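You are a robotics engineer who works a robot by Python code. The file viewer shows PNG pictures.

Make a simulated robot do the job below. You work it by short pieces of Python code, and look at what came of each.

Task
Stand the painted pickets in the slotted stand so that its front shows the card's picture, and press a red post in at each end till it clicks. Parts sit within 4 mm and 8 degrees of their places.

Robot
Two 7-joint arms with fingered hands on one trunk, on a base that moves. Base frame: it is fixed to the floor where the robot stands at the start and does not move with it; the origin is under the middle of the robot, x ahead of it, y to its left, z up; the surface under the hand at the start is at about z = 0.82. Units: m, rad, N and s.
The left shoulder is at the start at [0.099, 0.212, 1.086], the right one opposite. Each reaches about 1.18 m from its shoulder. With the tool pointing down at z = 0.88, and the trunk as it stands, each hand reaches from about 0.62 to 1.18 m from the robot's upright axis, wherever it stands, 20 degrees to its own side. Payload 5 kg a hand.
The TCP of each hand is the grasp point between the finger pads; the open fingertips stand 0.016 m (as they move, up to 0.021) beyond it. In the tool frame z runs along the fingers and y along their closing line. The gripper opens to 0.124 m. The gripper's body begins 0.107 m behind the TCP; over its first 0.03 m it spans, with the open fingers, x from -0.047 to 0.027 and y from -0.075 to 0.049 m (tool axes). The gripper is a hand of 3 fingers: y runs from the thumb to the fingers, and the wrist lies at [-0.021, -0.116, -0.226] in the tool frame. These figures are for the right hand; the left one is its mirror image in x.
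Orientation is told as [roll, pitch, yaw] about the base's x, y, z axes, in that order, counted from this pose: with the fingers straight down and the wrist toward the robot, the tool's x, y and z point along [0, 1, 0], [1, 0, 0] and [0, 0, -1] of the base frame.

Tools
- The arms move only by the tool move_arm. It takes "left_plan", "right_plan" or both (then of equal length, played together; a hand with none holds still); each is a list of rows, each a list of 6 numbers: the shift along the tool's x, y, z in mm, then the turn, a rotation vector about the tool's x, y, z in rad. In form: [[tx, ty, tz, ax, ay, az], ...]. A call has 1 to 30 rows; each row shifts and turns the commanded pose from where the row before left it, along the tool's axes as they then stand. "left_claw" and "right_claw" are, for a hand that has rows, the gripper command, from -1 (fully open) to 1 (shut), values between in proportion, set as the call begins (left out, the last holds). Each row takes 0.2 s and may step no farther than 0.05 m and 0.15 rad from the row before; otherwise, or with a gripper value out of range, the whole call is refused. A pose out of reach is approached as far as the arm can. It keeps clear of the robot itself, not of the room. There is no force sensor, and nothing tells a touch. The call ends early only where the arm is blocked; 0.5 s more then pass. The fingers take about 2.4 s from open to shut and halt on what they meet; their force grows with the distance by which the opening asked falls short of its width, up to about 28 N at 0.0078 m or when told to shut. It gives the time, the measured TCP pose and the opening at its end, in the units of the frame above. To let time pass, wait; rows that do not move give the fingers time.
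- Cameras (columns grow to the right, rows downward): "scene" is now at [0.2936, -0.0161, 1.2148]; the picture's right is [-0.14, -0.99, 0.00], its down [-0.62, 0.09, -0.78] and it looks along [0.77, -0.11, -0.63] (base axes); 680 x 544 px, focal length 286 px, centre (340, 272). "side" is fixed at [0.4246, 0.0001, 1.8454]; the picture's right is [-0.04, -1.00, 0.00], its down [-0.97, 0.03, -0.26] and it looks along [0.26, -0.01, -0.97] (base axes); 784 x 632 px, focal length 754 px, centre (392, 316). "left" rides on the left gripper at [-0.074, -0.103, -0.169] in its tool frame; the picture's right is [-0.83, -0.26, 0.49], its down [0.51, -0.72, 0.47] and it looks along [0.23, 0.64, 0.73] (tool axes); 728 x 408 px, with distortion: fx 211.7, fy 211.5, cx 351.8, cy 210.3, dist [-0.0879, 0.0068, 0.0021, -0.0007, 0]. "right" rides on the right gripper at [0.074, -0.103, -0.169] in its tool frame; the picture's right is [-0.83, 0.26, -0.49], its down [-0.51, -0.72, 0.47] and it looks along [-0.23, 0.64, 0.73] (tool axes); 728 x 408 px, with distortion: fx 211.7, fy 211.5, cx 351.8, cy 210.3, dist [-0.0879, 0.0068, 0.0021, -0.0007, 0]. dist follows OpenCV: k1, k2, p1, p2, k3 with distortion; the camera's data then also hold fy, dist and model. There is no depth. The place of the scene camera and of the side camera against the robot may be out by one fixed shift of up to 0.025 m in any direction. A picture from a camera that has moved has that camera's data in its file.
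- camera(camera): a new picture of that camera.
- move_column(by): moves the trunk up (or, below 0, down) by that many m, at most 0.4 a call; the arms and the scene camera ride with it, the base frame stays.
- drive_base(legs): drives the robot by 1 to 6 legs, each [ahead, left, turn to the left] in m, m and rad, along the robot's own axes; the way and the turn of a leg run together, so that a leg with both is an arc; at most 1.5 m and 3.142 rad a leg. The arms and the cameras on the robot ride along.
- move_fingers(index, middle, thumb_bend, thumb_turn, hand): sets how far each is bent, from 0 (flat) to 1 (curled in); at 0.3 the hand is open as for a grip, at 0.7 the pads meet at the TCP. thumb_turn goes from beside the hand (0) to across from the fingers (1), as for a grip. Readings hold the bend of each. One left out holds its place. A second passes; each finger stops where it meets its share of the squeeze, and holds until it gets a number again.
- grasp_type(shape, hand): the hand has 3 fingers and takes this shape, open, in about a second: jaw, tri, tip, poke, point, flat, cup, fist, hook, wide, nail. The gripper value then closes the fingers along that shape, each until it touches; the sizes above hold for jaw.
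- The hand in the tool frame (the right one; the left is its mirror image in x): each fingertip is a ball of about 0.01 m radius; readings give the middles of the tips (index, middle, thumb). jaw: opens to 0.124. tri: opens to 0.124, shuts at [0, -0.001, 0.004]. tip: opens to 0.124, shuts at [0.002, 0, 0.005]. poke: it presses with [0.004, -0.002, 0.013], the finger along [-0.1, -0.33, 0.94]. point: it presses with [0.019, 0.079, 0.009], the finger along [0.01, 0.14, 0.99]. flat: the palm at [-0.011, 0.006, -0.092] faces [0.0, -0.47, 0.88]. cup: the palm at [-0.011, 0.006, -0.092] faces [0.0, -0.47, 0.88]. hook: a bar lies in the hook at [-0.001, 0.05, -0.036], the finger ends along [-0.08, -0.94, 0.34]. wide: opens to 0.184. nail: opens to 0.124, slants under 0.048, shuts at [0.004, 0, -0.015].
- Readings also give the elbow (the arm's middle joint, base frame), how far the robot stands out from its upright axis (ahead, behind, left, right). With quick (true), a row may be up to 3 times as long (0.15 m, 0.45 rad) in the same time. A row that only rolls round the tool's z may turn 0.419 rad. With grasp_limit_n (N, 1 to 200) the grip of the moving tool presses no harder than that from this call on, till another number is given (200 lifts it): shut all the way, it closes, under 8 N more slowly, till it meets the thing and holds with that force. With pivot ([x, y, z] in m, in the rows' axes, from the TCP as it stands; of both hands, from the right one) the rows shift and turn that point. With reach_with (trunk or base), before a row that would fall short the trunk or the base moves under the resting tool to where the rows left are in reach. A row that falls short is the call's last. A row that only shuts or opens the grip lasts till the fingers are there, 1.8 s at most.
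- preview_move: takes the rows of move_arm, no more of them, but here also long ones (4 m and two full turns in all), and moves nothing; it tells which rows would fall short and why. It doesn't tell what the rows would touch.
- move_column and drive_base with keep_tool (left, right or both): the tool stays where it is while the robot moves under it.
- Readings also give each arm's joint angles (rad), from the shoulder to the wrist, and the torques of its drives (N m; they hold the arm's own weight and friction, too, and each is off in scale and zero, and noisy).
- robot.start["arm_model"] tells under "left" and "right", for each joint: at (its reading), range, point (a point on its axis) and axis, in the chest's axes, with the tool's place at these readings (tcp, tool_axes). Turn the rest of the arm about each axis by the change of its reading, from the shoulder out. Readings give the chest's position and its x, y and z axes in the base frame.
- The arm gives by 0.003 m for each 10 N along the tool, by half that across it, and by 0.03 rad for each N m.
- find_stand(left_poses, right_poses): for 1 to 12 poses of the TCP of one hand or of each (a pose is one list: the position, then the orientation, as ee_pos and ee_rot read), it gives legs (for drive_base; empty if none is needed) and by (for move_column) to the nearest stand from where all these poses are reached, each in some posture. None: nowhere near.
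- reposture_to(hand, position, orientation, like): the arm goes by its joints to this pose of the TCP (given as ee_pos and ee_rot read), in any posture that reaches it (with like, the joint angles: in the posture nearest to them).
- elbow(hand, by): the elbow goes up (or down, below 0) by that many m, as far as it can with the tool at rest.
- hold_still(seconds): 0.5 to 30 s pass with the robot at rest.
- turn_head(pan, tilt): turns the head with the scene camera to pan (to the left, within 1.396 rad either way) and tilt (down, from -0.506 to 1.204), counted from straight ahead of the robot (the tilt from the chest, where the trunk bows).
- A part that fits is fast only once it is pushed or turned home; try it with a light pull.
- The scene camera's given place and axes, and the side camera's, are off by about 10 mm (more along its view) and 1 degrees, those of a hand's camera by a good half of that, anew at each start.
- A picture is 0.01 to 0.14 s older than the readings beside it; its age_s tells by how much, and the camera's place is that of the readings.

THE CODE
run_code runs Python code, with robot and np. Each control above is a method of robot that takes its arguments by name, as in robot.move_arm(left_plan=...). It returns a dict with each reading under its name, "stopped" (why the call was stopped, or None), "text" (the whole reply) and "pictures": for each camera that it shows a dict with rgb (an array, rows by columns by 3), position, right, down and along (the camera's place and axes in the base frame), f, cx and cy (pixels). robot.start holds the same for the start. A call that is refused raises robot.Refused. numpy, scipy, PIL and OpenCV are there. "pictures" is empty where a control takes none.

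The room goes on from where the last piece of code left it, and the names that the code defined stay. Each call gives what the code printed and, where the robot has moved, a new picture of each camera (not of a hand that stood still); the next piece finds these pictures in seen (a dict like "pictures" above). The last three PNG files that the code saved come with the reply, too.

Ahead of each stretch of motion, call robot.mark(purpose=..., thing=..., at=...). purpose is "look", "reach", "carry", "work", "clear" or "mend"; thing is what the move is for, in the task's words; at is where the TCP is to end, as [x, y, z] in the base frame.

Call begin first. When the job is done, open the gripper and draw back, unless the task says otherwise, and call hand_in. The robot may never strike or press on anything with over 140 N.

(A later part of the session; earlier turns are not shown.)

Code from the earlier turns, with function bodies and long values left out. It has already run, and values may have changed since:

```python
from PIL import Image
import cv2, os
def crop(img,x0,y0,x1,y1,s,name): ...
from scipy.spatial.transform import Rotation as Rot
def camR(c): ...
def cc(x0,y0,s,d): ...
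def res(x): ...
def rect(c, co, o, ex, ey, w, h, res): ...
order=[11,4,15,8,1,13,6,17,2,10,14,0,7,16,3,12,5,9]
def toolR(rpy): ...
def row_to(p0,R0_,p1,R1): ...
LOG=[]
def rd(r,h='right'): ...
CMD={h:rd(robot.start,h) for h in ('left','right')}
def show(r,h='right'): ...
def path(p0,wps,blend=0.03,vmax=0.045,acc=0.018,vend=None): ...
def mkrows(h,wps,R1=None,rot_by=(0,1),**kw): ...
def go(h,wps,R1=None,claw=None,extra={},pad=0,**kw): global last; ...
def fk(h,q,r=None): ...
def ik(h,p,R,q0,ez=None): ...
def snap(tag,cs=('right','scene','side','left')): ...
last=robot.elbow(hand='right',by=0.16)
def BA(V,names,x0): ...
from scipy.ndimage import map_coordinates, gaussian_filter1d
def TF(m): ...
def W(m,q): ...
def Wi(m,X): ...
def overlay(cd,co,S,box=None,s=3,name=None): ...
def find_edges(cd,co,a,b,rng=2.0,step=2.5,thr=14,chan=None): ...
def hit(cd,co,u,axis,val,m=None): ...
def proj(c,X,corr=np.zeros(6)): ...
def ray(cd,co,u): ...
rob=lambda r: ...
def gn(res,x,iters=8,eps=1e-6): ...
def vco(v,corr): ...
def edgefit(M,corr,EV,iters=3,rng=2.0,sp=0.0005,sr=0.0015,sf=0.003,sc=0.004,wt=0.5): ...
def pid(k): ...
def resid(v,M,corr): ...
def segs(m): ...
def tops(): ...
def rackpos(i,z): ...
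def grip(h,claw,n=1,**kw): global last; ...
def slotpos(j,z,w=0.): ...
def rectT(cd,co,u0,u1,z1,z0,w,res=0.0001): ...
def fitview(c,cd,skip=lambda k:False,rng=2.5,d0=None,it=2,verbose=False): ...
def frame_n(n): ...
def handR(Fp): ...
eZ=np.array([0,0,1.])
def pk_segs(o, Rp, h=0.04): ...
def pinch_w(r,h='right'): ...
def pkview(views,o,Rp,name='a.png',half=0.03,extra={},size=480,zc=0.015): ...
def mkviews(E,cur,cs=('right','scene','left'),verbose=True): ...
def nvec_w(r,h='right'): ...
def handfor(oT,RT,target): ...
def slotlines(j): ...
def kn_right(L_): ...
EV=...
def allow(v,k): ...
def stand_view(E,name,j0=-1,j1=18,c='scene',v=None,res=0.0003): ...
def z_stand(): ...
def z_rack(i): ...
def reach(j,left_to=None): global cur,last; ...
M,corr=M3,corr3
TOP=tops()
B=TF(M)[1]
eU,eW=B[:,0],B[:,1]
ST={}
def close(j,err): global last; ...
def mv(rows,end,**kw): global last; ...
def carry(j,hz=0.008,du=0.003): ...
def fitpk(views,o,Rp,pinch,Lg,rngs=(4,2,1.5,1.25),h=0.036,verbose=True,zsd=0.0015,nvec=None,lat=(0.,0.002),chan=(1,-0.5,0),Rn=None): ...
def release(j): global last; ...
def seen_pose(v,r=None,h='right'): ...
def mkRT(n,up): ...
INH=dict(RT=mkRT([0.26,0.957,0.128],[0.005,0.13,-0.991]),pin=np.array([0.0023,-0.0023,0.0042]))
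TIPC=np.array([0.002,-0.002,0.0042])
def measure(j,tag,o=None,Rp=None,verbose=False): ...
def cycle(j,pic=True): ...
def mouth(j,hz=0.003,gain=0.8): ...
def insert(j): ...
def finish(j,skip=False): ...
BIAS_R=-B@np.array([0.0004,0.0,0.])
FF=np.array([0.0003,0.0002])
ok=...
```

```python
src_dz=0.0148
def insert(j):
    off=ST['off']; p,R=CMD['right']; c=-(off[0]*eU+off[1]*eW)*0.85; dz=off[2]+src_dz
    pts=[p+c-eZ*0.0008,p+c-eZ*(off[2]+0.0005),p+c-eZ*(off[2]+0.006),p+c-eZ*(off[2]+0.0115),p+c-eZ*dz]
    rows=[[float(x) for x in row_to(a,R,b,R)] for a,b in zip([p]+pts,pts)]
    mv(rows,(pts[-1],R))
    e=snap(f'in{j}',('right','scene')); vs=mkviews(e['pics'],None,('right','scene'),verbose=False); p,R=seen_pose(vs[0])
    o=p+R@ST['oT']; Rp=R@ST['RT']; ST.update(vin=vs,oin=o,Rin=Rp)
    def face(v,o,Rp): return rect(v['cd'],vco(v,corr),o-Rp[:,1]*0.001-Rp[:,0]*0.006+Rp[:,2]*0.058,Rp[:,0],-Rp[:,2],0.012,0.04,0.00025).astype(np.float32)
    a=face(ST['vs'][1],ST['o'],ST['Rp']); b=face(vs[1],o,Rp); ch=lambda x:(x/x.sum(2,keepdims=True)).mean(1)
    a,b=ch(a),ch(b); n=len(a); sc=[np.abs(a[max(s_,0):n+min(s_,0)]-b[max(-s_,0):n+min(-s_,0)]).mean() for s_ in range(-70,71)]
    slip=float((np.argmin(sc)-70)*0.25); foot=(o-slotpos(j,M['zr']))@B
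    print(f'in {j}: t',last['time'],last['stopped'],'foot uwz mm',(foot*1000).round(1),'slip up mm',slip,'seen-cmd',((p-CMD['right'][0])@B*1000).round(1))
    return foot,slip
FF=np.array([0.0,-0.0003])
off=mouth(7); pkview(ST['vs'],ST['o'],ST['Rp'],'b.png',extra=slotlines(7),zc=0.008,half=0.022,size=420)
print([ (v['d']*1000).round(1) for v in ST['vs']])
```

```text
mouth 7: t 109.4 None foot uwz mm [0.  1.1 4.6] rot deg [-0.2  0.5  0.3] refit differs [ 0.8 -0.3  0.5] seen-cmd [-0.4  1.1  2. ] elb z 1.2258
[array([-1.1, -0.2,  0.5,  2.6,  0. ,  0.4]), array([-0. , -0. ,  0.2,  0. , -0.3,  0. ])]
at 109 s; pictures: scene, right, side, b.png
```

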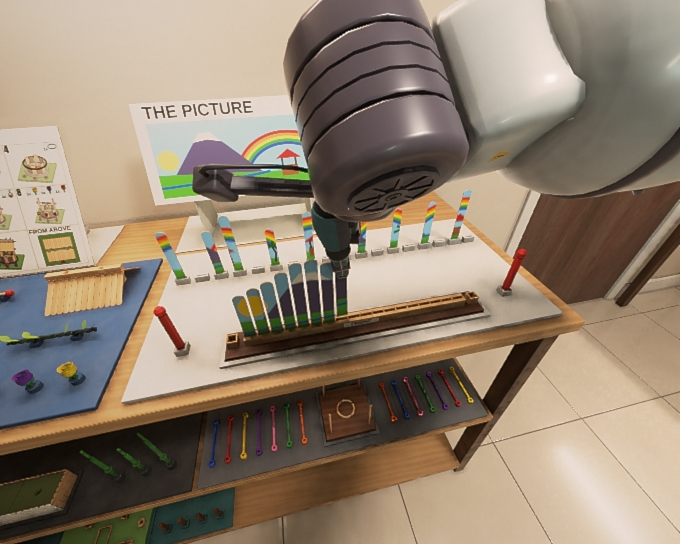

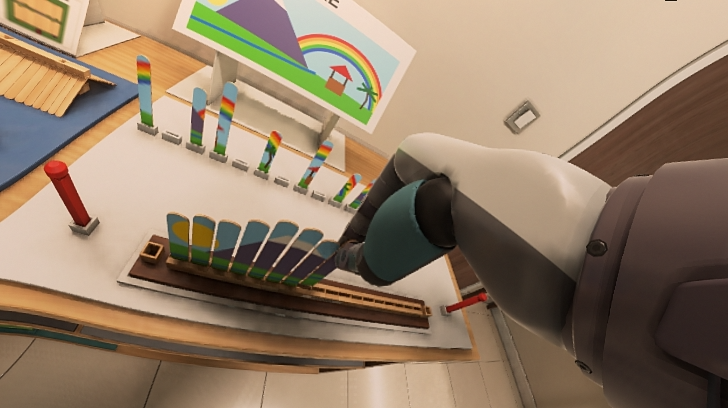

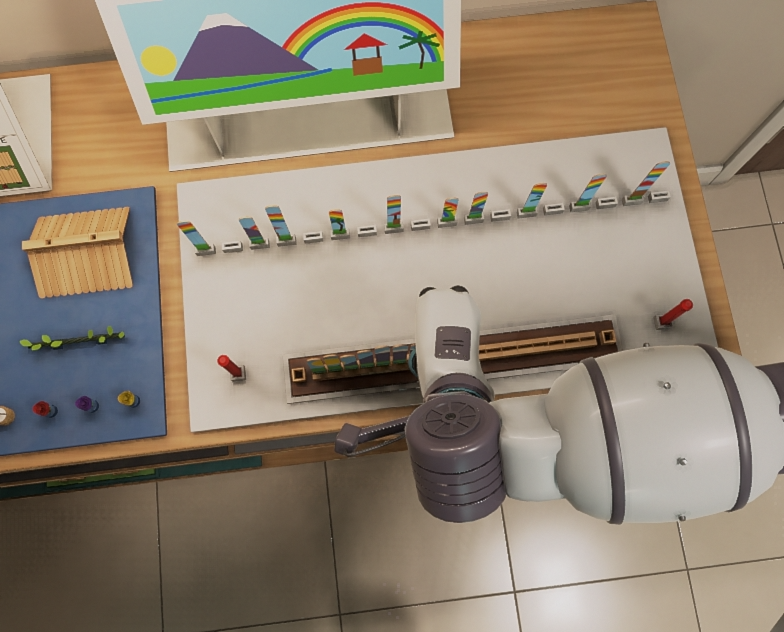

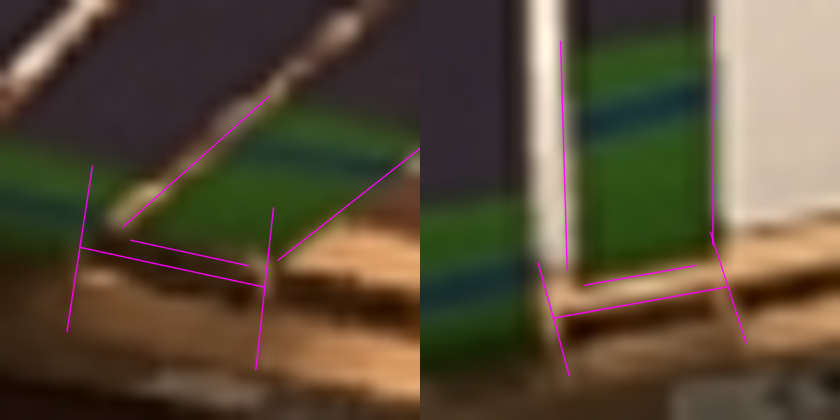

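```python
def finish(j,skip=False):
    off=ST['off'] if skip else mouth(j)
    off=off+ST['dfit']*[0.6,0.25,0]; ST['off']=off
    if not(abs(off[0])<0.0025 and abs(off[1])<0.0022 and np.abs(ST['dfit'][:2]).max()<0.002 and off[2]>0.001):
        print('CHECK at mouth'); pkview(ST['vs'],ST['o'],ST['Rp'],'b.png',extra=slotlines(j),zc=0.012,half=0.028,size=420); return False
    foot,slip=insert(j)
    if abs(slip)<2.6 and foot[2]<-0.012: release(j); return True
    print('CHECK in slot'); pkview(ST['vin'],ST['oin'],ST['Rin'],'b.png',extra=slotlines(j),zc=0.03,half=0.035,size=420); return False
BIAS_S=-B@np.array([-0.0008,0.0008,0.0005]); FF=np.array([0.,0.])
ok=finish(7,True)
for j in (8,9):
    if not ok: break
    ok=cycle(j)
print(ok)
```

```text
in 7: t 110.6 None foot uwz mm [ -1.2   0.2 -14.1] slip up mm -0.25 seen-cmd [-1.2  0.9  2.7]
release 7: t 112.3 open 0.0234
reach 8: t 115.3 None picket-pinch uwz mm [ 0.9 -2.8 -1.9] cmd-meas [-1.7 -0.6 -1.4] view d [ 0.4 -0.2  0.4  1.7  0.9  0.7] elbow [0.5654, -0.2581, 1.202] open 0.0246
close 8: t 117.2 None tips [[3.6, 7.1, 4.0], [0.1, -8.1, 2.5]] dist 15.7
  edges [('right', [(9, 0.04), (10, 0.13), (9, -0.16)]), ('scene', [(9, -0.05), (8, -0.1), (9, 0.11)])] dil [-0.07  0.06] pinch in picket [ 0.2  0.3 90.4] Lg 90.6
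hover 8: t 120.9 None foot uwz mm [ 2.   1.6 13.9] rot deg [ 0.7 -0.6 -0.9] sd [0.6 0.5 0.9] n [0.215 0.968 0.126] seen-cmd [-2.   1.4  2.2] elb z 1.2156
mouth 8: t 121.9 None foot uwz mm [0.3 0.1 3.1] rot deg [ 0.3 -0.  -0.4] refit differs [-0.9 -1.5 -0. ] seen-cmd [-1.4  1.2  2.4] elb z 1.2111
in 8: t 123.2 None foot uwz mm [  0.4   0.2 -14.4] slip up mm -0.25 seen-cmd [-1.6  1.2  2.8]
release 8: t 124.8 open 0.0224
reach 9: t 127.5 None picket-pinch uwz mm [ 0.7 -0.6 -2. ] cmd-meas [ 0.3 -1.1 -3. ] view d [-0.4  1.1 -0.3 -2.9 -2.  -1.1] elbow [0.4589, -0.5175, 1.1683] open 0.0224
close 9: t 129.2 None tips [[3.8, 7.2, 5.4], [-1.3, -8.6, 2.9]] dist 16.8
  edges [('right', [(9, -0.02), (10, 0.07), (9, -0.09)]), ('scene', [(9, 0.01), (7, -0.13), (9, 0.04)])] dil [-0.    0.05] pinch in picket [ 0.3  0.1 84.2] Lg 83.8
hover 9: t 132.0 None foot uwz mm [ 4.3  1.6 12.3] rot deg [ 0.3 -1.1  0.1] sd [0.6 0.5 1. ] n [0.236 0.963 0.13 ] seen-cmd [-0.2  1.9  1.2] elb z 1.2059
mouth 9: t 133.3 None foot uwz mm [-1.4  0.2  3.6] rot deg [ 0.5 -0.3  0.1] refit differs [-1.  -2.3  1.3] seen-cmd [-1.7  1.4  1.8] elb z 1.1998
CHECK at mouth
False
at 133 s; pictures: scene, right, side, a.png, b.png
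```

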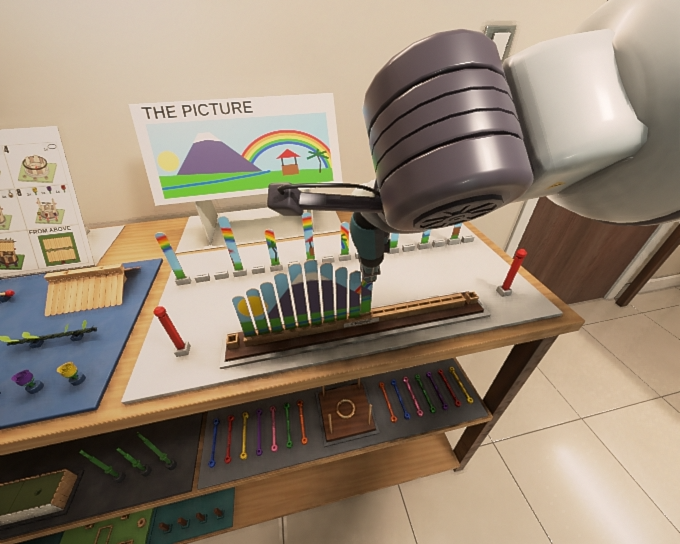

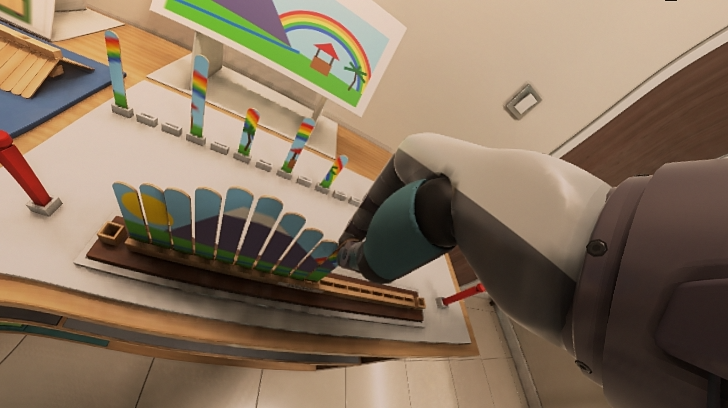

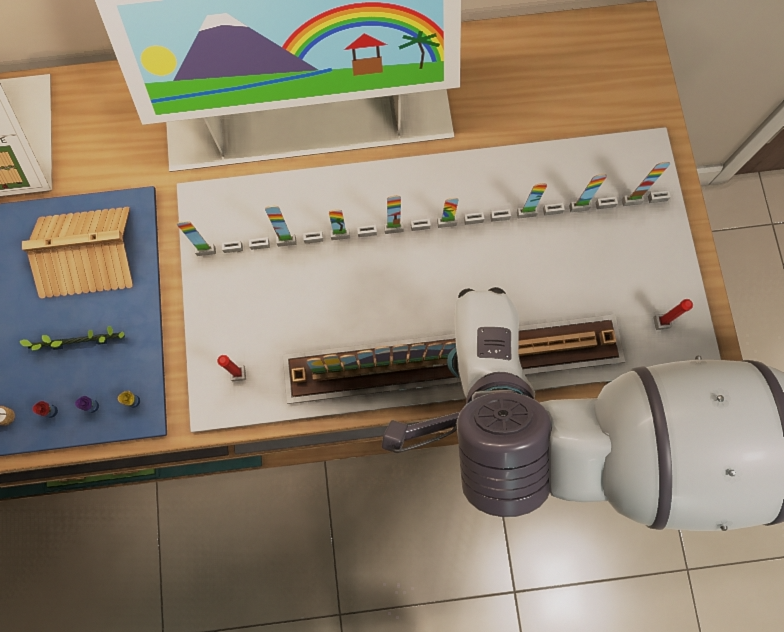

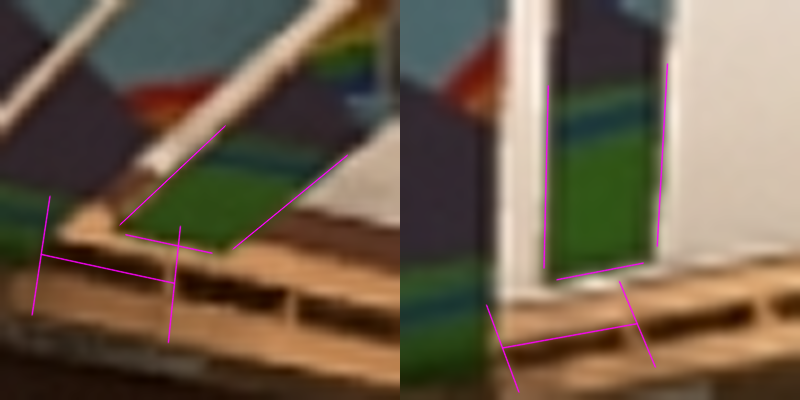

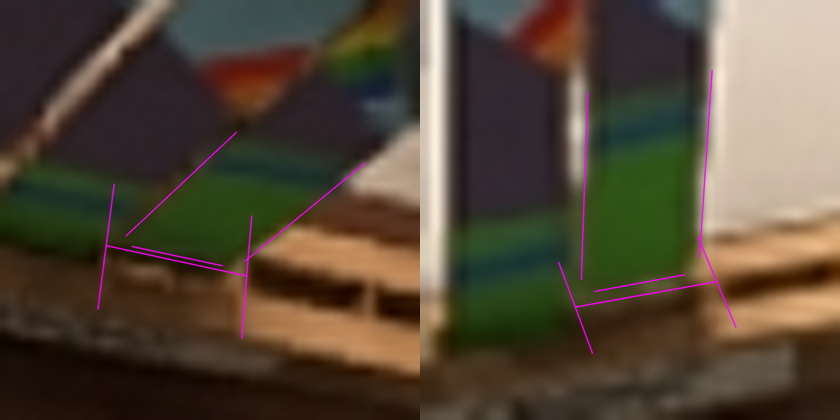

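```python
for vi in (0,3):
    v=EV[vi]; us=np.arange(-0.2,0.2,0.0001); ws=np.linspace(-0.001,0.001,5)
    X=np.stack([W(M,np.c_[us,np.full_like(us,w),np.full_like(us,M['zr']-0.001)]) for w in ws]); p_=proj(v['cd'],X.reshape(-1,3),vco(v,corr)).reshape(5,-1,2)-0.5
    g=map_coordinates(v['cd']['rgb'][...,0].astype(float),[p_[...,1],p_[...,0]],order=3).mean(0); g=gaussian_filter1d(g,5)
    out=[]
    for k in range(1,18):
        uc=(k-9)*2*M['rl']/18; m=np.abs(us-uc)<0.003; out.append((us[m][np.argmax(g[m])]-uc)*1000)
    print(v['c'],np.round(out,1))
ST['off']=np.array([-0.0016,0.0,0.0036]); ST['dfit']=np.zeros(3)
print(finish(9,True))
```

```text
side [ 0.4  0.   0.2 -0.2  0.1  0.3  0.5 -0.1 -0.   0.3  0.5 -0.   0.1  0.4 -0.3 -0.   0. ]
right [-2.9  2.9  0.9  0.7  0.6  0.3  0.6  0.6  0.8  0.4  0.4  0.2  0.3 -0.  -0.1  0.2  0. ]
in 9: t 134.5 None foot uwz mm [  0.7   0.  -14.8] slip up mm 1.0 seen-cmd [-1.   1.2  1.8]
release 9: t 136.0 open 0.025
True
at 136 s; pictures: scene, right, side
```

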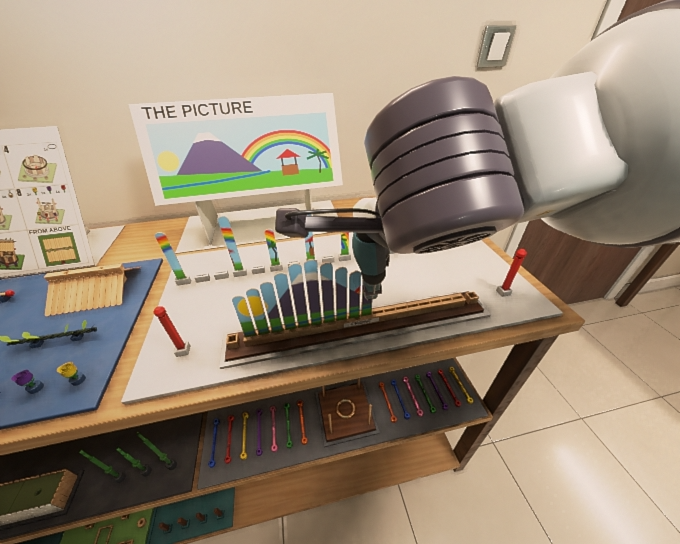

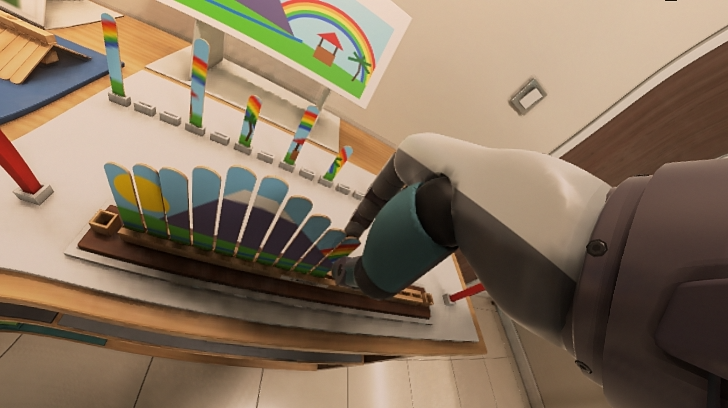

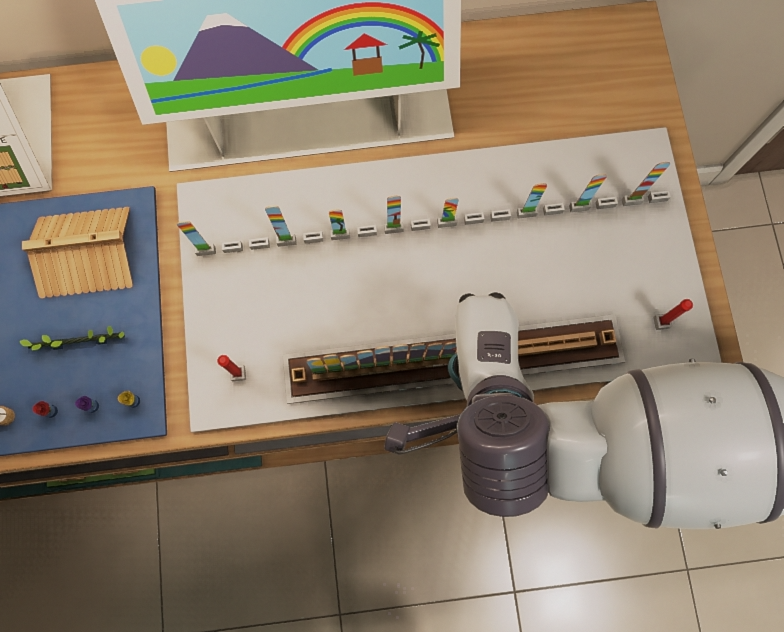

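```python
def finish(j,skip=False):
    off=ST['off'] if skip else mouth(j)
    off=off+np.clip(ST['dfit'],-0.001,0.001)*[0.4,0.2,0]; ST['off']=off
    if not(abs(off[0])<0.0025 and abs(off[1])<0.0022 and np.abs(ST['dfit'][:2]).max()<0.003 and off[2]>0.001):
        print('CHECK at mouth'); pkview(ST['vs'],ST['o'],ST['Rp'],'b.png',extra=slotlines(j),zc=0.012,half=0.028,size=420); return False
    foot,slip=insert(j)
    if abs(slip)<2.6 and foot[2]<-0.012: release(j); return True
    print('CHECK in slot'); pkview(ST['vin'],ST['oin'],ST['Rin'],'b.png',extra=slotlines(j),zc=0.03,half=0.035,size=420); return False
def setbias(j):
    global BIAS_R
    u=(order[j]-8.5)*0.038; BIAS_R=B@np.array([0.0,0.004*u-0.0006,-0.0008])
BIAS_S=-B@np.array([-0.0005,0.0013,0.001])
for j in (10,11,12):
    setbias(j); ok=cycle(j)
    if not ok: break
print(ok)
```

```text
reach 10: t 139.1 None picket-pinch uwz mm [ 0.1  1.3 -0.1] cmd-meas [-0.7 -0.4 -3.2] view d [ 0.4  1.2 -0.1 -3.3 -0.1 -1.9] elbow [0.369, -0.6008, 1.1529] open 0.0253
close 10: t 140.9 None tips [[5.6, 5.1, 5.0], [-0.2, -9.8, 2.9]] dist 16.1
  edges [('right', [(9, -0.21), (2, -0.02), (10, 0.04)]), ('scene', [(10, 0.08), (7, -0.03), (10, -0.07)])] dil [0.11 0.02] pinch in picket [-0.8  0.1 93.8] Lg 92.9
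hover 10: t 144.2 None foot uwz mm [ 4.1 -2.4 10.8] rot deg [-1.3 -0.3 -0.1] sd [0.8 0.6 1. ] n [0.231 0.96  0.159] seen-cmd [-0.1  0.9  0.6] elb z 1.2033
CHECK at hover
False
at 144 s; pictures: scene, right, side, a.png
```

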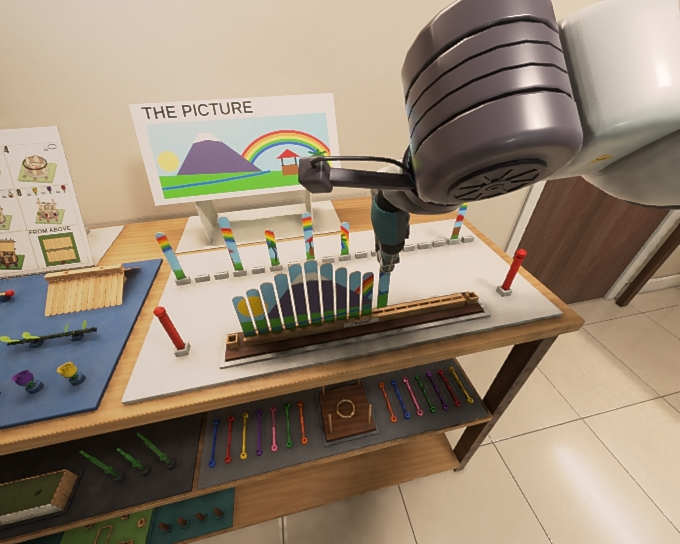

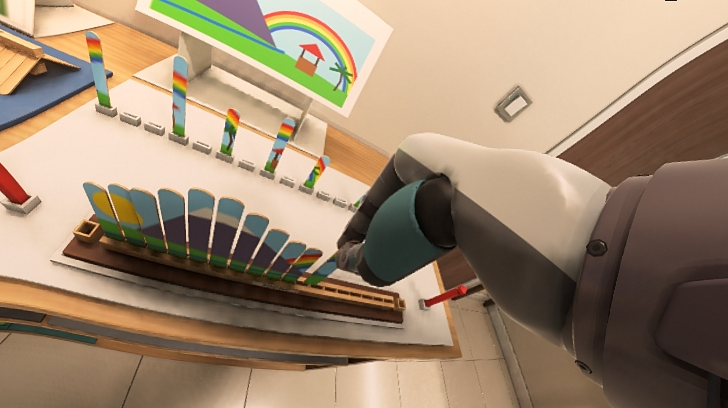

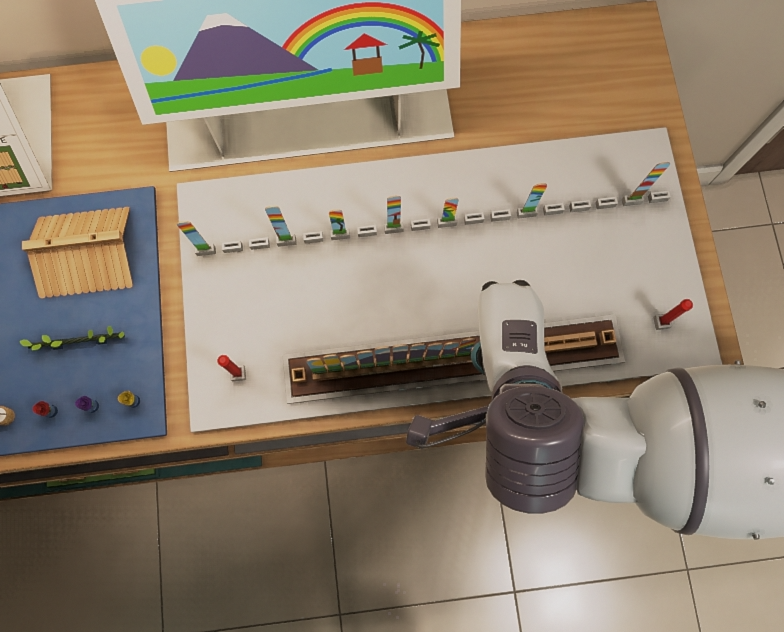

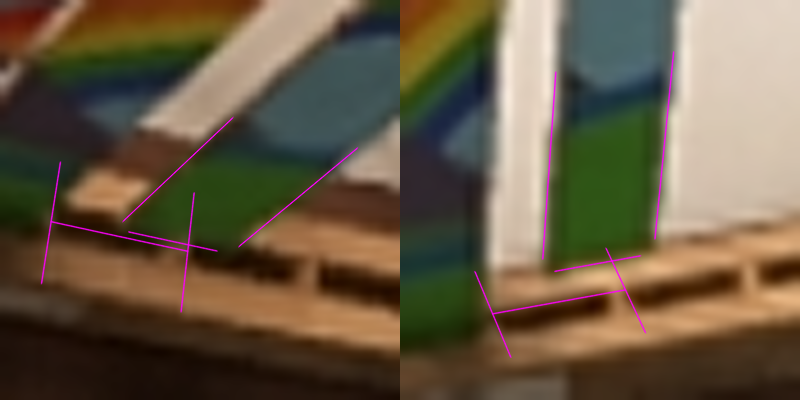

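```python
vs=ST['vs']; p,R=seen_pose(vs[0]); print([(v['d']*1000).round(1) for v in vs])
for ch in [(1,-1,0),(1.5,-1.5,0),(1,-0.75,0)]:
    o,Rp,sd=fitpk(vs,ST['o'],ST['Rp'],p+R@TIPC,ST['Lg'],chan=ch,rngs=(1.5,1.25,1.25),lat=(0.0003,0.002),Rn=R@INH['RT'])
    print(ch,((o-slotpos(10,M['zr']))@B*1000).round(1),np.degrees(Rot.from_matrix(B.T@Rp).as_rotvec()).round(1))
tagd={L_['tag']:L_ for L_ in LOG}
Image.fromarray(np.hstack([cv2.resize(tagd[t_]['pics']['right']['rgb'][255:295,295:340],None,fx=10,fy=10,interpolation=cv2.INTER_CUBIC) for t_ in('hover2','hover9','hover10')])).save('a.png')
```

```text
[array([ 0.3, -0.4,  0.7,  1.7,  2.3,  0.1]), array([-0.1, -0.2,  0.6, -0.2, -0. ,  0.2])]
  edges [('right', [(9, -0.07), (8, -0.06), (10, -0.07)]), ('scene', [(10, 0.08), (7, -0.04), (10, 0.01)])] dil [ 0.07 -0.35] pinch in picket [-1.6  0.4 93.6] Lg 92.9
(1, -1, 0) [ 4.  -2.8 11. ] [-1.4  0.3  1.8]
  edges [('right', [(9, -0.07), (8, -0.06), (10, -0.07)]), ('scene', [(10, 0.08), (7, -0.04), (10, 0.01)])] dil [ 0.07 -0.35] pinch in picket [-1.6  0.4 93.6] Lg 92.9
(1.5, -1.5, 0) [ 4.  -2.8 11. ] [-1.4  0.3  1.8]
  edges [('right', [(9, -0.16), (3, 0.02), (10, 0.01)]), ('scene', [(10, 0.07), (7, -0.02), (10, -0.03)])] dil [ 0.1  -0.02] pinch in picket [-1.   0.2 93.6] Lg 92.9
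(1, -0.75, 0) [ 4.1 -2.5 10.9] [-1.3 -0.2  0.2]
at 144 s; pictures: a.png
```

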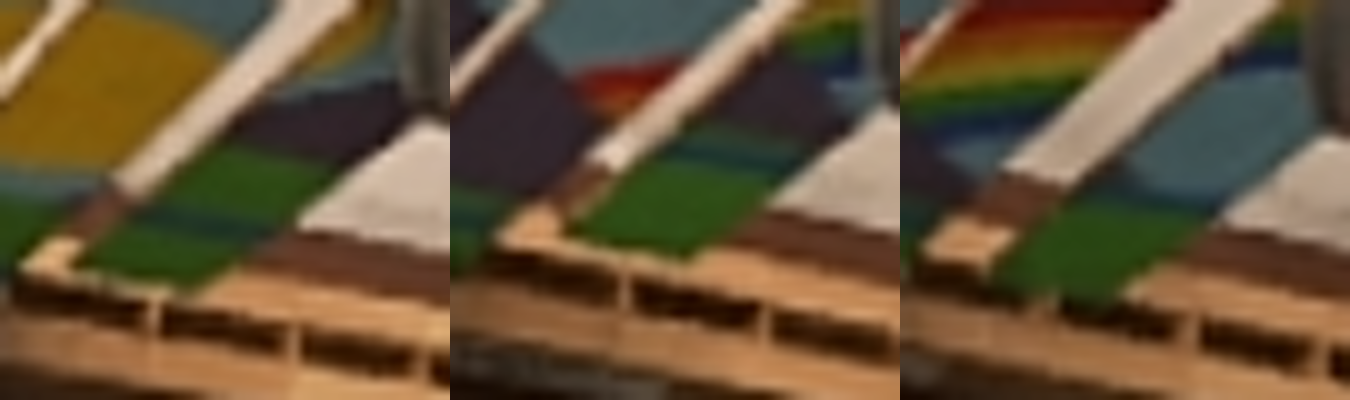

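```python
measure0=measure
def measure(j,tag,o=None,Rp=None,verbose=False):
    off=measure0(j,tag)
    if tag=='hover' and len(ST['info'])==2 and ST['info'][0][1][1][0]<4:
        vs=ST['vs']; p,R=seen_pose(vs[0])
        o,Rp,sd=fitpk(vs,ST['o'],ST['Rp'],p+R@TIPC,ST['Lg'],chan=(1,-1,0),rngs=(1.5,1.25,1.25),lat=(0.0003,0.002),Rn=R@INH['RT'])
        print('  chroma refit differs',((o-ST['o'])@B*1000).round(1))
        if np.linalg.norm(o-ST['o'])>0.0015: ST['info']=[]
    return off
ok=finish(10)
for j in (11,12):
    if not ok: break
    setbias(j); ok=cycle(j)
print(ok)
```

```text
mouth 10: t 145.5 None foot uwz mm [-1.  -0.2  3.7] rot deg [-0.1 -0.   0.2] refit differs [-0.3 -1.3  0.1] seen-cmd [-1.   0.5  1.3] elb z 1.1962
in 10: t 146.7 None foot uwz mm [ -0.7   0.2 -13.9] slip up mm 1.0 seen-cmd [-1.5  0.5  2.2]
release 10: t 148.7 open 0.0231
reach 11: t 152.1 None picket-pinch uwz mm [ 1.4  0.8 -0.6] cmd-meas [-0.6 -1.2 -1.2] view d [ 0.  -0.2  0.5  0.9 -1.7  0.1] elbow [0.5623, -0.1845, 1.2016] open 0.0226
close 11: t 154.0 None tips [[4.1, 8.8, 4.2], [0.4, -5.6, 3.3]] dist 14.9
  edges [('right', [(9, 0.07), (9, 0.06), (8, -0.21)]), ('scene', [(9, -0.06), (7, -0.06), (9, 0.17)])] dil [-0.05  0.02] pinch in picket [ 0.7  0.1 98.7] Lg 98.8
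hover 11: t 157.9 None foot uwz mm [ 1.   1.3 13.8] rot deg [ 0.6  0.  -0.4] sd [0.7 0.5 1. ] n [0.22  0.967 0.132] seen-cmd [-1.   1.4  2.6] elb z 1.2025
mouth 11: t 159.0 None foot uwz mm [-0.7 -0.3  3.3] rot deg [-0.   0.1 -0.4] refit differs [-1.2 -1.5  0.3] seen-cmd [-1.5  1.4  2.9] elb z 1.1974
in 11: t 160.3 None foot uwz mm [ -0.4  -0.8 -16.1] slip up mm 0.5 seen-cmd [-2.2  0.5  1.7]
release 11: t 162.0 open 0.0238
reach 12: t 164.6 None picket-pinch uwz mm [-1.2 -0.9 -1.3] cmd-meas [-2.9  0.3 -2.1] view d [ 0.5  0.4  0.8  1.3  0.8 -1.7] elbow [0.5087, -0.432, 1.1946] open 0.0239
close 12: t 166.5 None tips [[4.1, 5.6, 5.4], [-2.0, -7.8, 2.4]] dist 15.0
  edges [('right', [(8, 0.41), (9, -0.23), (5, 0.41)]), ('scene', [(10, -0.05), (7, 0.38), (10, -0.03)])] dil [-0.17 -0.22] pinch in picket [ -0.9   0.2 103.1] Lg 104.5
hover 12: t 169.6 None foot uwz mm [ 6.7 -6.  14.2] rot deg [-3.2 -2.1  3. ] sd [0.8 0.6 1.2] n [0.277 0.941 0.197] seen-cmd [-1.1  1.   1.4] elb z 1.2008
CHECK at hover
False
at 170 s; pictures: scene, right, side, a.png
```

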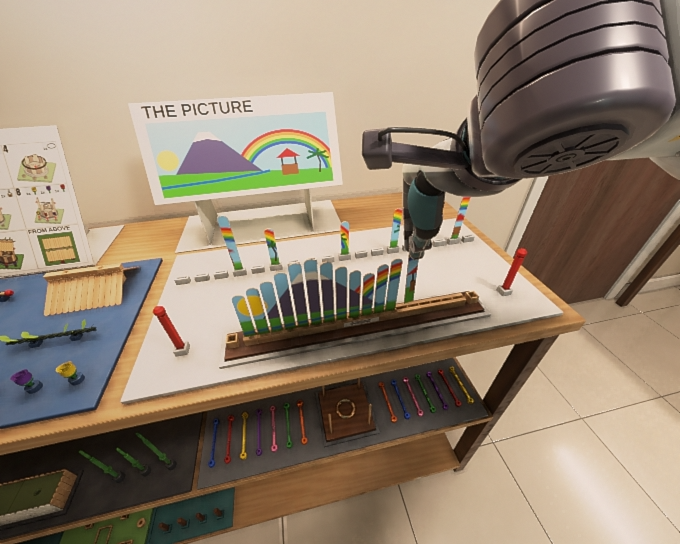

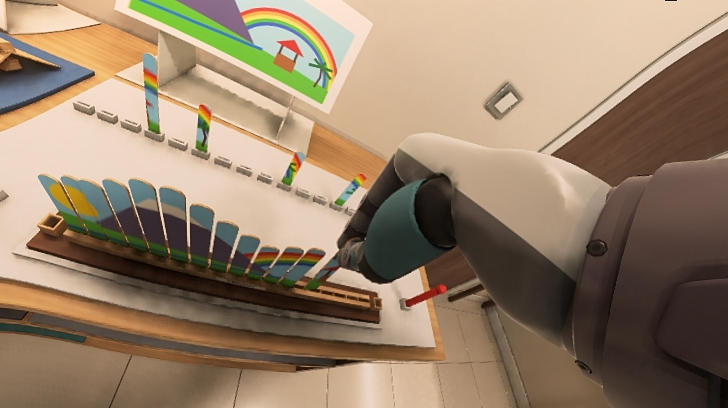

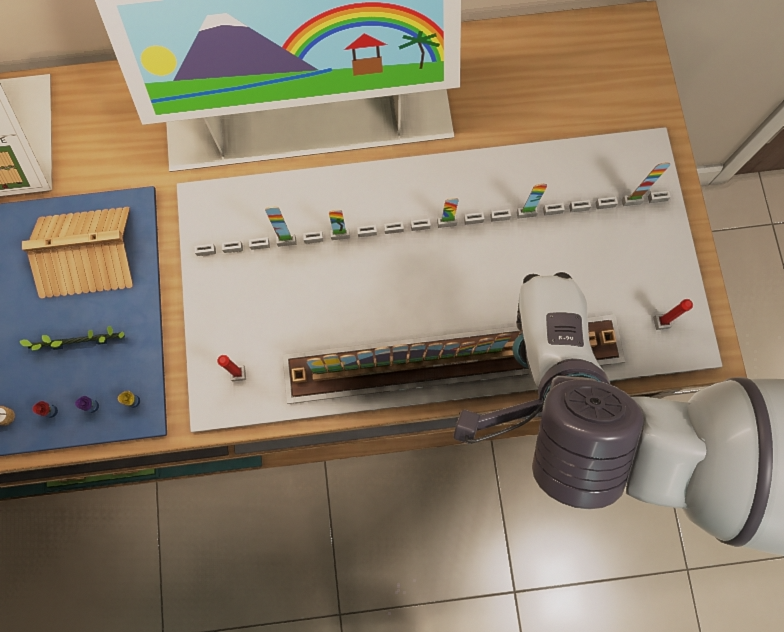

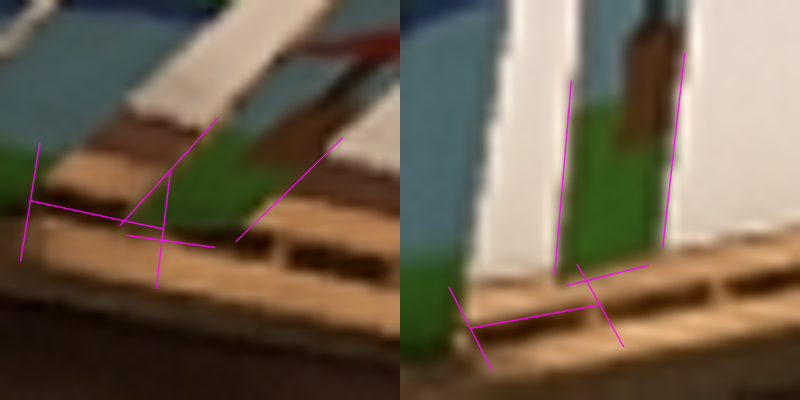

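```python
def refit(j,chan=(1,-1,0),h=0.022,dw=0.,rngs=(3,2,1.25,1.25)):
    vs=ST['vs']; p,R=seen_pose(vs[0]); RT=INH['RT']; oT=INH['pin']-RT[:,2]*ST['Lg']
    o,Rp,sd=fitpk(vs,p+R@oT+dw*eW,R@RT,p+R@TIPC,ST['Lg'],chan=chan,h=h,rngs=rngs,lat=(0.0003,0.002))
    off=(o-slotpos(j,M['zr']))@B; rot=np.degrees(Rot.from_matrix(B.T@Rp).as_rotvec())
    print('refit',(off*1000).round(1),rot.round(1),(sd[:3]*1000).round(1))
    ST.update(o=o,Rp=Rp,oT=R.T@(o-p),RT=R.T@Rp,off=off,rot=rot)
refit(12,h=0.036,rngs=(4,2,1.25,1.25)); refit(12,rngs=(4,2,1.25,1.25))
pkview(ST['vs'],ST['o'],ST['Rp'],extra=slotlines(12),zc=0.008,half=0.022,size=500)
```

```text
edges [('right', [(0, None), (0, None), (2, 0.03)]), ('scene', [(0, None), (7, 0.03), (4, 0.02)])] dil [-0.02  0.04] pinch in picket [  0.6   0.  104.7] Lg 104.5
refit [-3.9 -2.3 12.4] [-1.2  2.8 -0.5] [1.6 1.4 1.5]
  edges [('right', [(4, 0.16), (9, -0.03), (5, 0.26)]), ('scene', [(5, 0.22), (7, 0.11), (5, 0.11)])] dil [-0.08 -0.46] pinch in picket [ -0.6   0.2 104.1] Lg 104.5
refit [ 7.6 -4.5 13.2] [-2.5 -2.8  5.8] [0.8 0.7 1.1]
at 170 s; pictures: a.png
```

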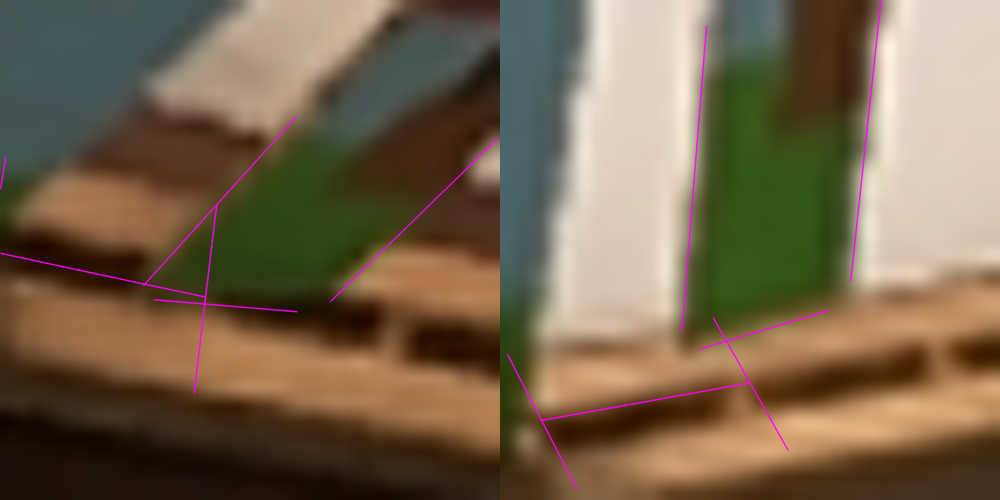

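```python
def recentre(j,hz=0.0115,gain=0.75,dw=0.0003,h=0.022):
    o,Rp=ST['o'],ST['Rp']; dR=Rot.from_rotvec(gain*Rot.from_matrix(B@Rp.T).as_rotvec()).as_matrix()
    p,R=CMD['right']; tg=slotpos(j,M['zr']+hz)+0.0008*eU+dw*eW; p1=tg+dR@(p-o)
    rows,end=mkrows('right',[p1],dR@R,acc=0.003); mv(rows,end)
    e=snap(f'hoverb{j}',('right','scene')); vs=mkviews(e['pics'],None,('right','scene'),verbose=False); p,R=seen_pose(vs[0])
    o0=p+R@ST['oT']; o,Rp,sd=fitpk(vs,o0,R@ST['RT'],p+R@TIPC,ST['Lg'],rngs=(2,1.5,1.25),h=h,lat=(0.0003,0.002))
    off=(o-slotpos(j,M['zr']))@B; rot=np.degrees(Rot.from_matrix(B.T@Rp).as_rotvec())
    print('recentred',(off*1000).round(1),rot.round(1),'vs predicted',((o-o0)@B*1000).round(1),(sd[:3]*1000).round(1))
    ST.update(o=o,Rp=Rp,oT=R.T@(o-p),RT=R.T@Rp,off=off,rot=rot,vs=vs)
recentre(12)
pkview(ST['vs'],ST['o'],ST['Rp'],extra=slotlines(12),zc=0.008,half=0.022,size=450)
```

```text
edges [('right', [(4, 0.44), (7, 0.07), (4, -0.63)]), ('scene', [(5, -0.11), (7, 0.04), (5, 0.24)])] dil [-0.08  0.03] pinch in picket [  0.    0.1 104.5] Lg 104.5
recentred [ 2.7  1.5 11.2] [ 0.1 -1.6  2.7] vs predicted [ 0.7  1.8 -0.4] [0.8 0.6 1.1]
at 170 s; pictures: scene, right, side, a.png
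```

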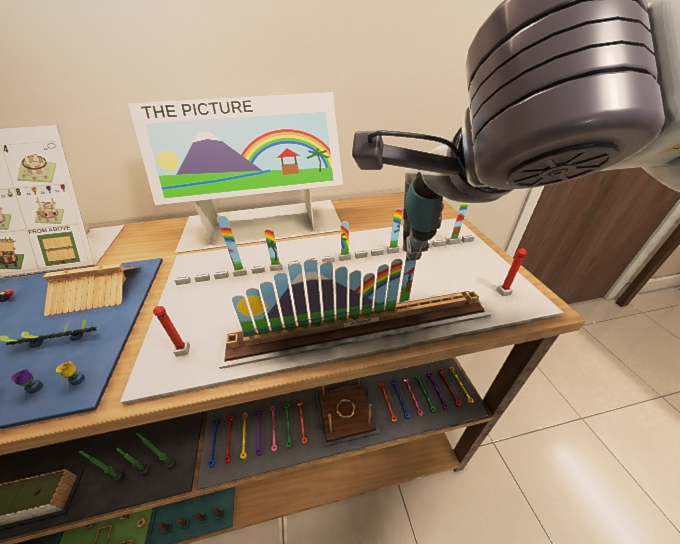

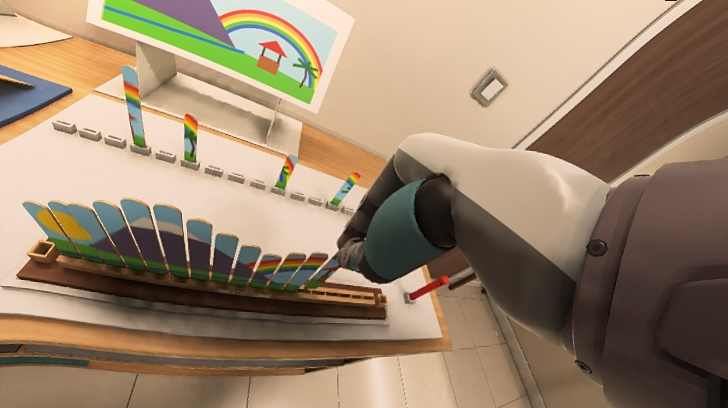

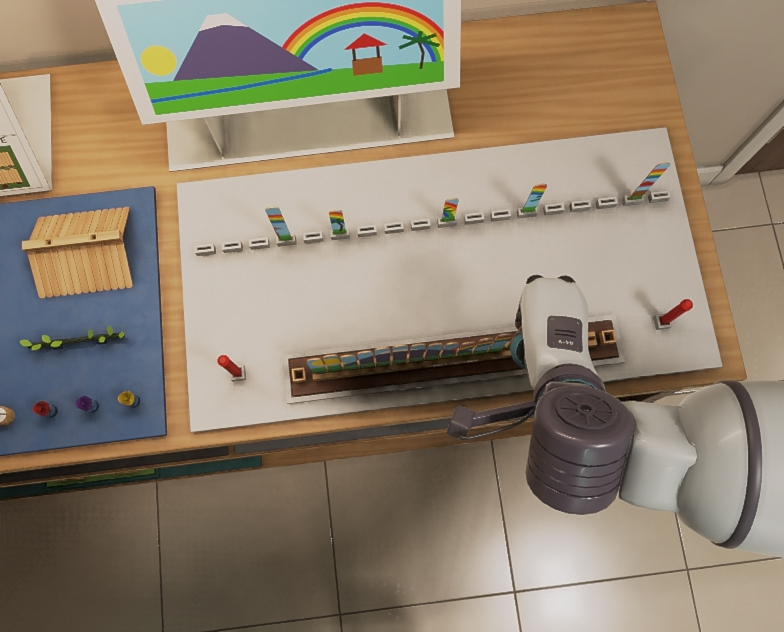

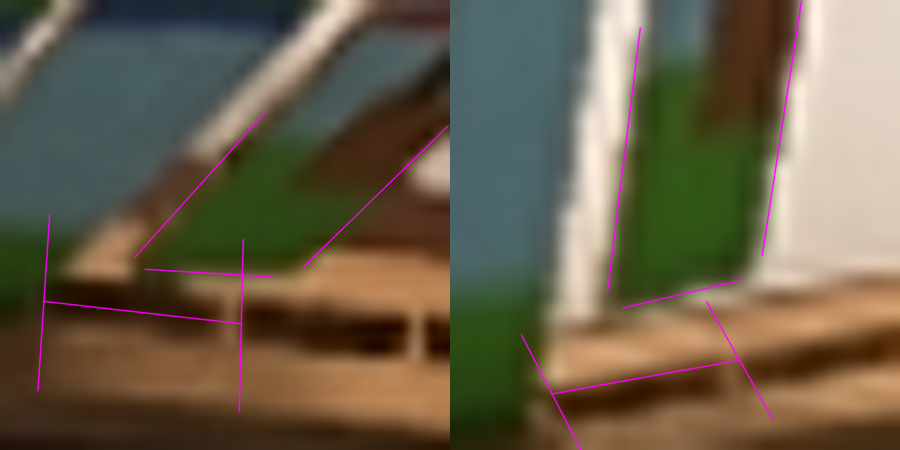

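```python
ok=finish(12)
def tohover(j):
    setbias(j); err,v=reach(j)
    if last['stopped'] or np.abs(err).max()>0.004: print('CHECK at rack'); return False
    close(j,err); off=carry(j,hz=0.013,du=0.002)
    pkview(ST['vs'],ST['o'],ST['Rp'],extra=slotlines(j),zc=0.008,half=0.022,size=450); return True
BIAS_S=-B@np.array([-0.0008,-0.0005,0.001])
if ok: tohover(13)
```

```text
mouth 12: t 171.7 None foot uwz mm [ 0.3 -0.8  3.1] rot deg [-0.2 -0.5  0.4] refit differs [-0.3 -0.   0.4] seen-cmd [0.  0.4 1.7] elb z 1.1941
in 12: t 173.2 None foot uwz mm [-2.2  0.8 -8.8] slip up mm 6.5 seen-cmd [-1.3  0.5  7.7]
CHECK in slot
at 173 s; pictures: scene, right, side, b.png
```

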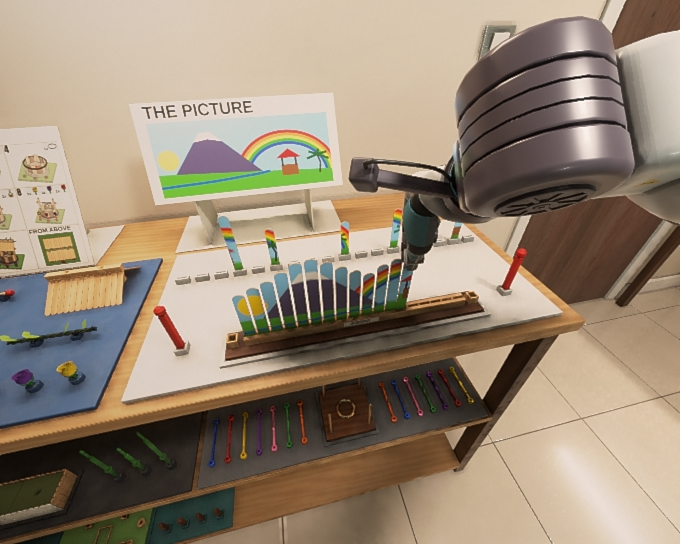

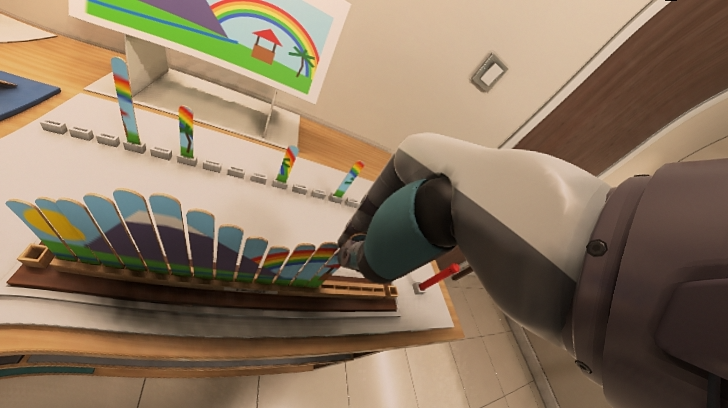

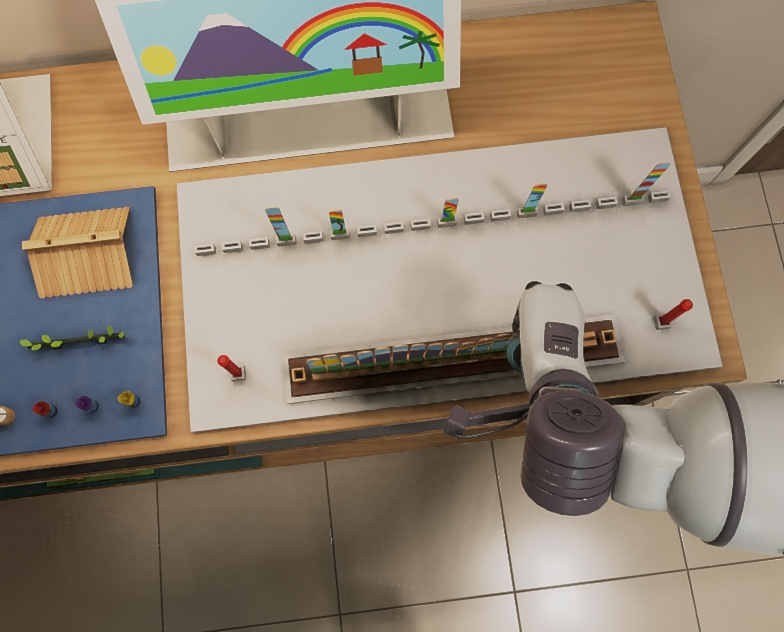

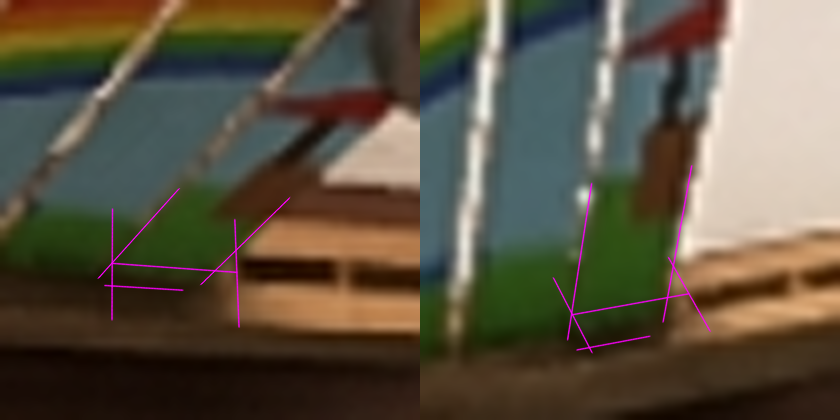

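```python
robot.mark(purpose='mend',thing='picket for slot 13',at=(CMD['right'][0]+0.006*eZ).tolist())
p,R=CMD['right']; rows,end=mkrows('right',[p+0.009*eZ,p+0.0185*eZ+0.002*eU],acc=0.004,blend=0.003); mv(rows,end)
ST['Lg']-=0.0065; ST['oT']=ST['oT']+ST['RT'][:,2]*0.0065
e=snap('hoverc12',('right','scene')); vs=mkviews(e['pics'],None,('right','scene'),verbose=True); p,R=seen_pose(vs[0]); j=12
o0=p+R@ST['oT']; o,Rp,sd=fitpk(vs,o0,R@ST['RT'],p+R@TIPC,ST['Lg'],rngs=(3,2,1.5,1.25),h=0.022,lat=(0.0003,0.002),zsd=0.0025)
off=(o-slotpos(j,M['zr']))@B; rot=np.degrees(Rot.from_matrix(B.T@Rp).as_rotvec())
print((off*1000).round(1),rot.round(1),'vs predicted',((o-o0)@B*1000).round(1),(sd[:3]*1000).round(1),last['right_fingertips'],'seen-cmd',((p-CMD['right'][0])@B*1000).round(1))
ST.update(o=o,Rp=Rp,oT=R.T@(o-p),RT=R.T@Rp,off=off,rot=rot,vs=vs)
pkview(ST['vs'],ST['o'],ST['Rp'],extra=slotlines(12),zc=0.008,half=0.022,size=500)
```

```text
right 389 0.16 [ 0.5  0.6  0.6  1.2  1.6 -0.1]
scene 419 0.15 [-0.1 -0.2  0.4 -0.1 -0.1  0. ]
  edges [('right', [(4, -0.39), (9, -0.15), (5, 0.63)]), ('scene', [(5, -0.01), (7, 0.09), (5, -0.2)])] dil [ 0.14 -0.02] pinch in picket [-0.1  0.1 96.9] Lg 98.0
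[ 1.  -4.1 11.5] [-2.8  0.2  1.2] vs predicted [-0.3 -4.5  1.2] [0.9 0.7 1.4] [[0.0036, 0.007, 0.0053], [-0.0129, -0.003, -0.0708], [-0.0016, -0.0067, 0.0016]] seen-cmd [0.  0.7 1.8]
at 174 s; pictures: scene, right, side, a.png
```

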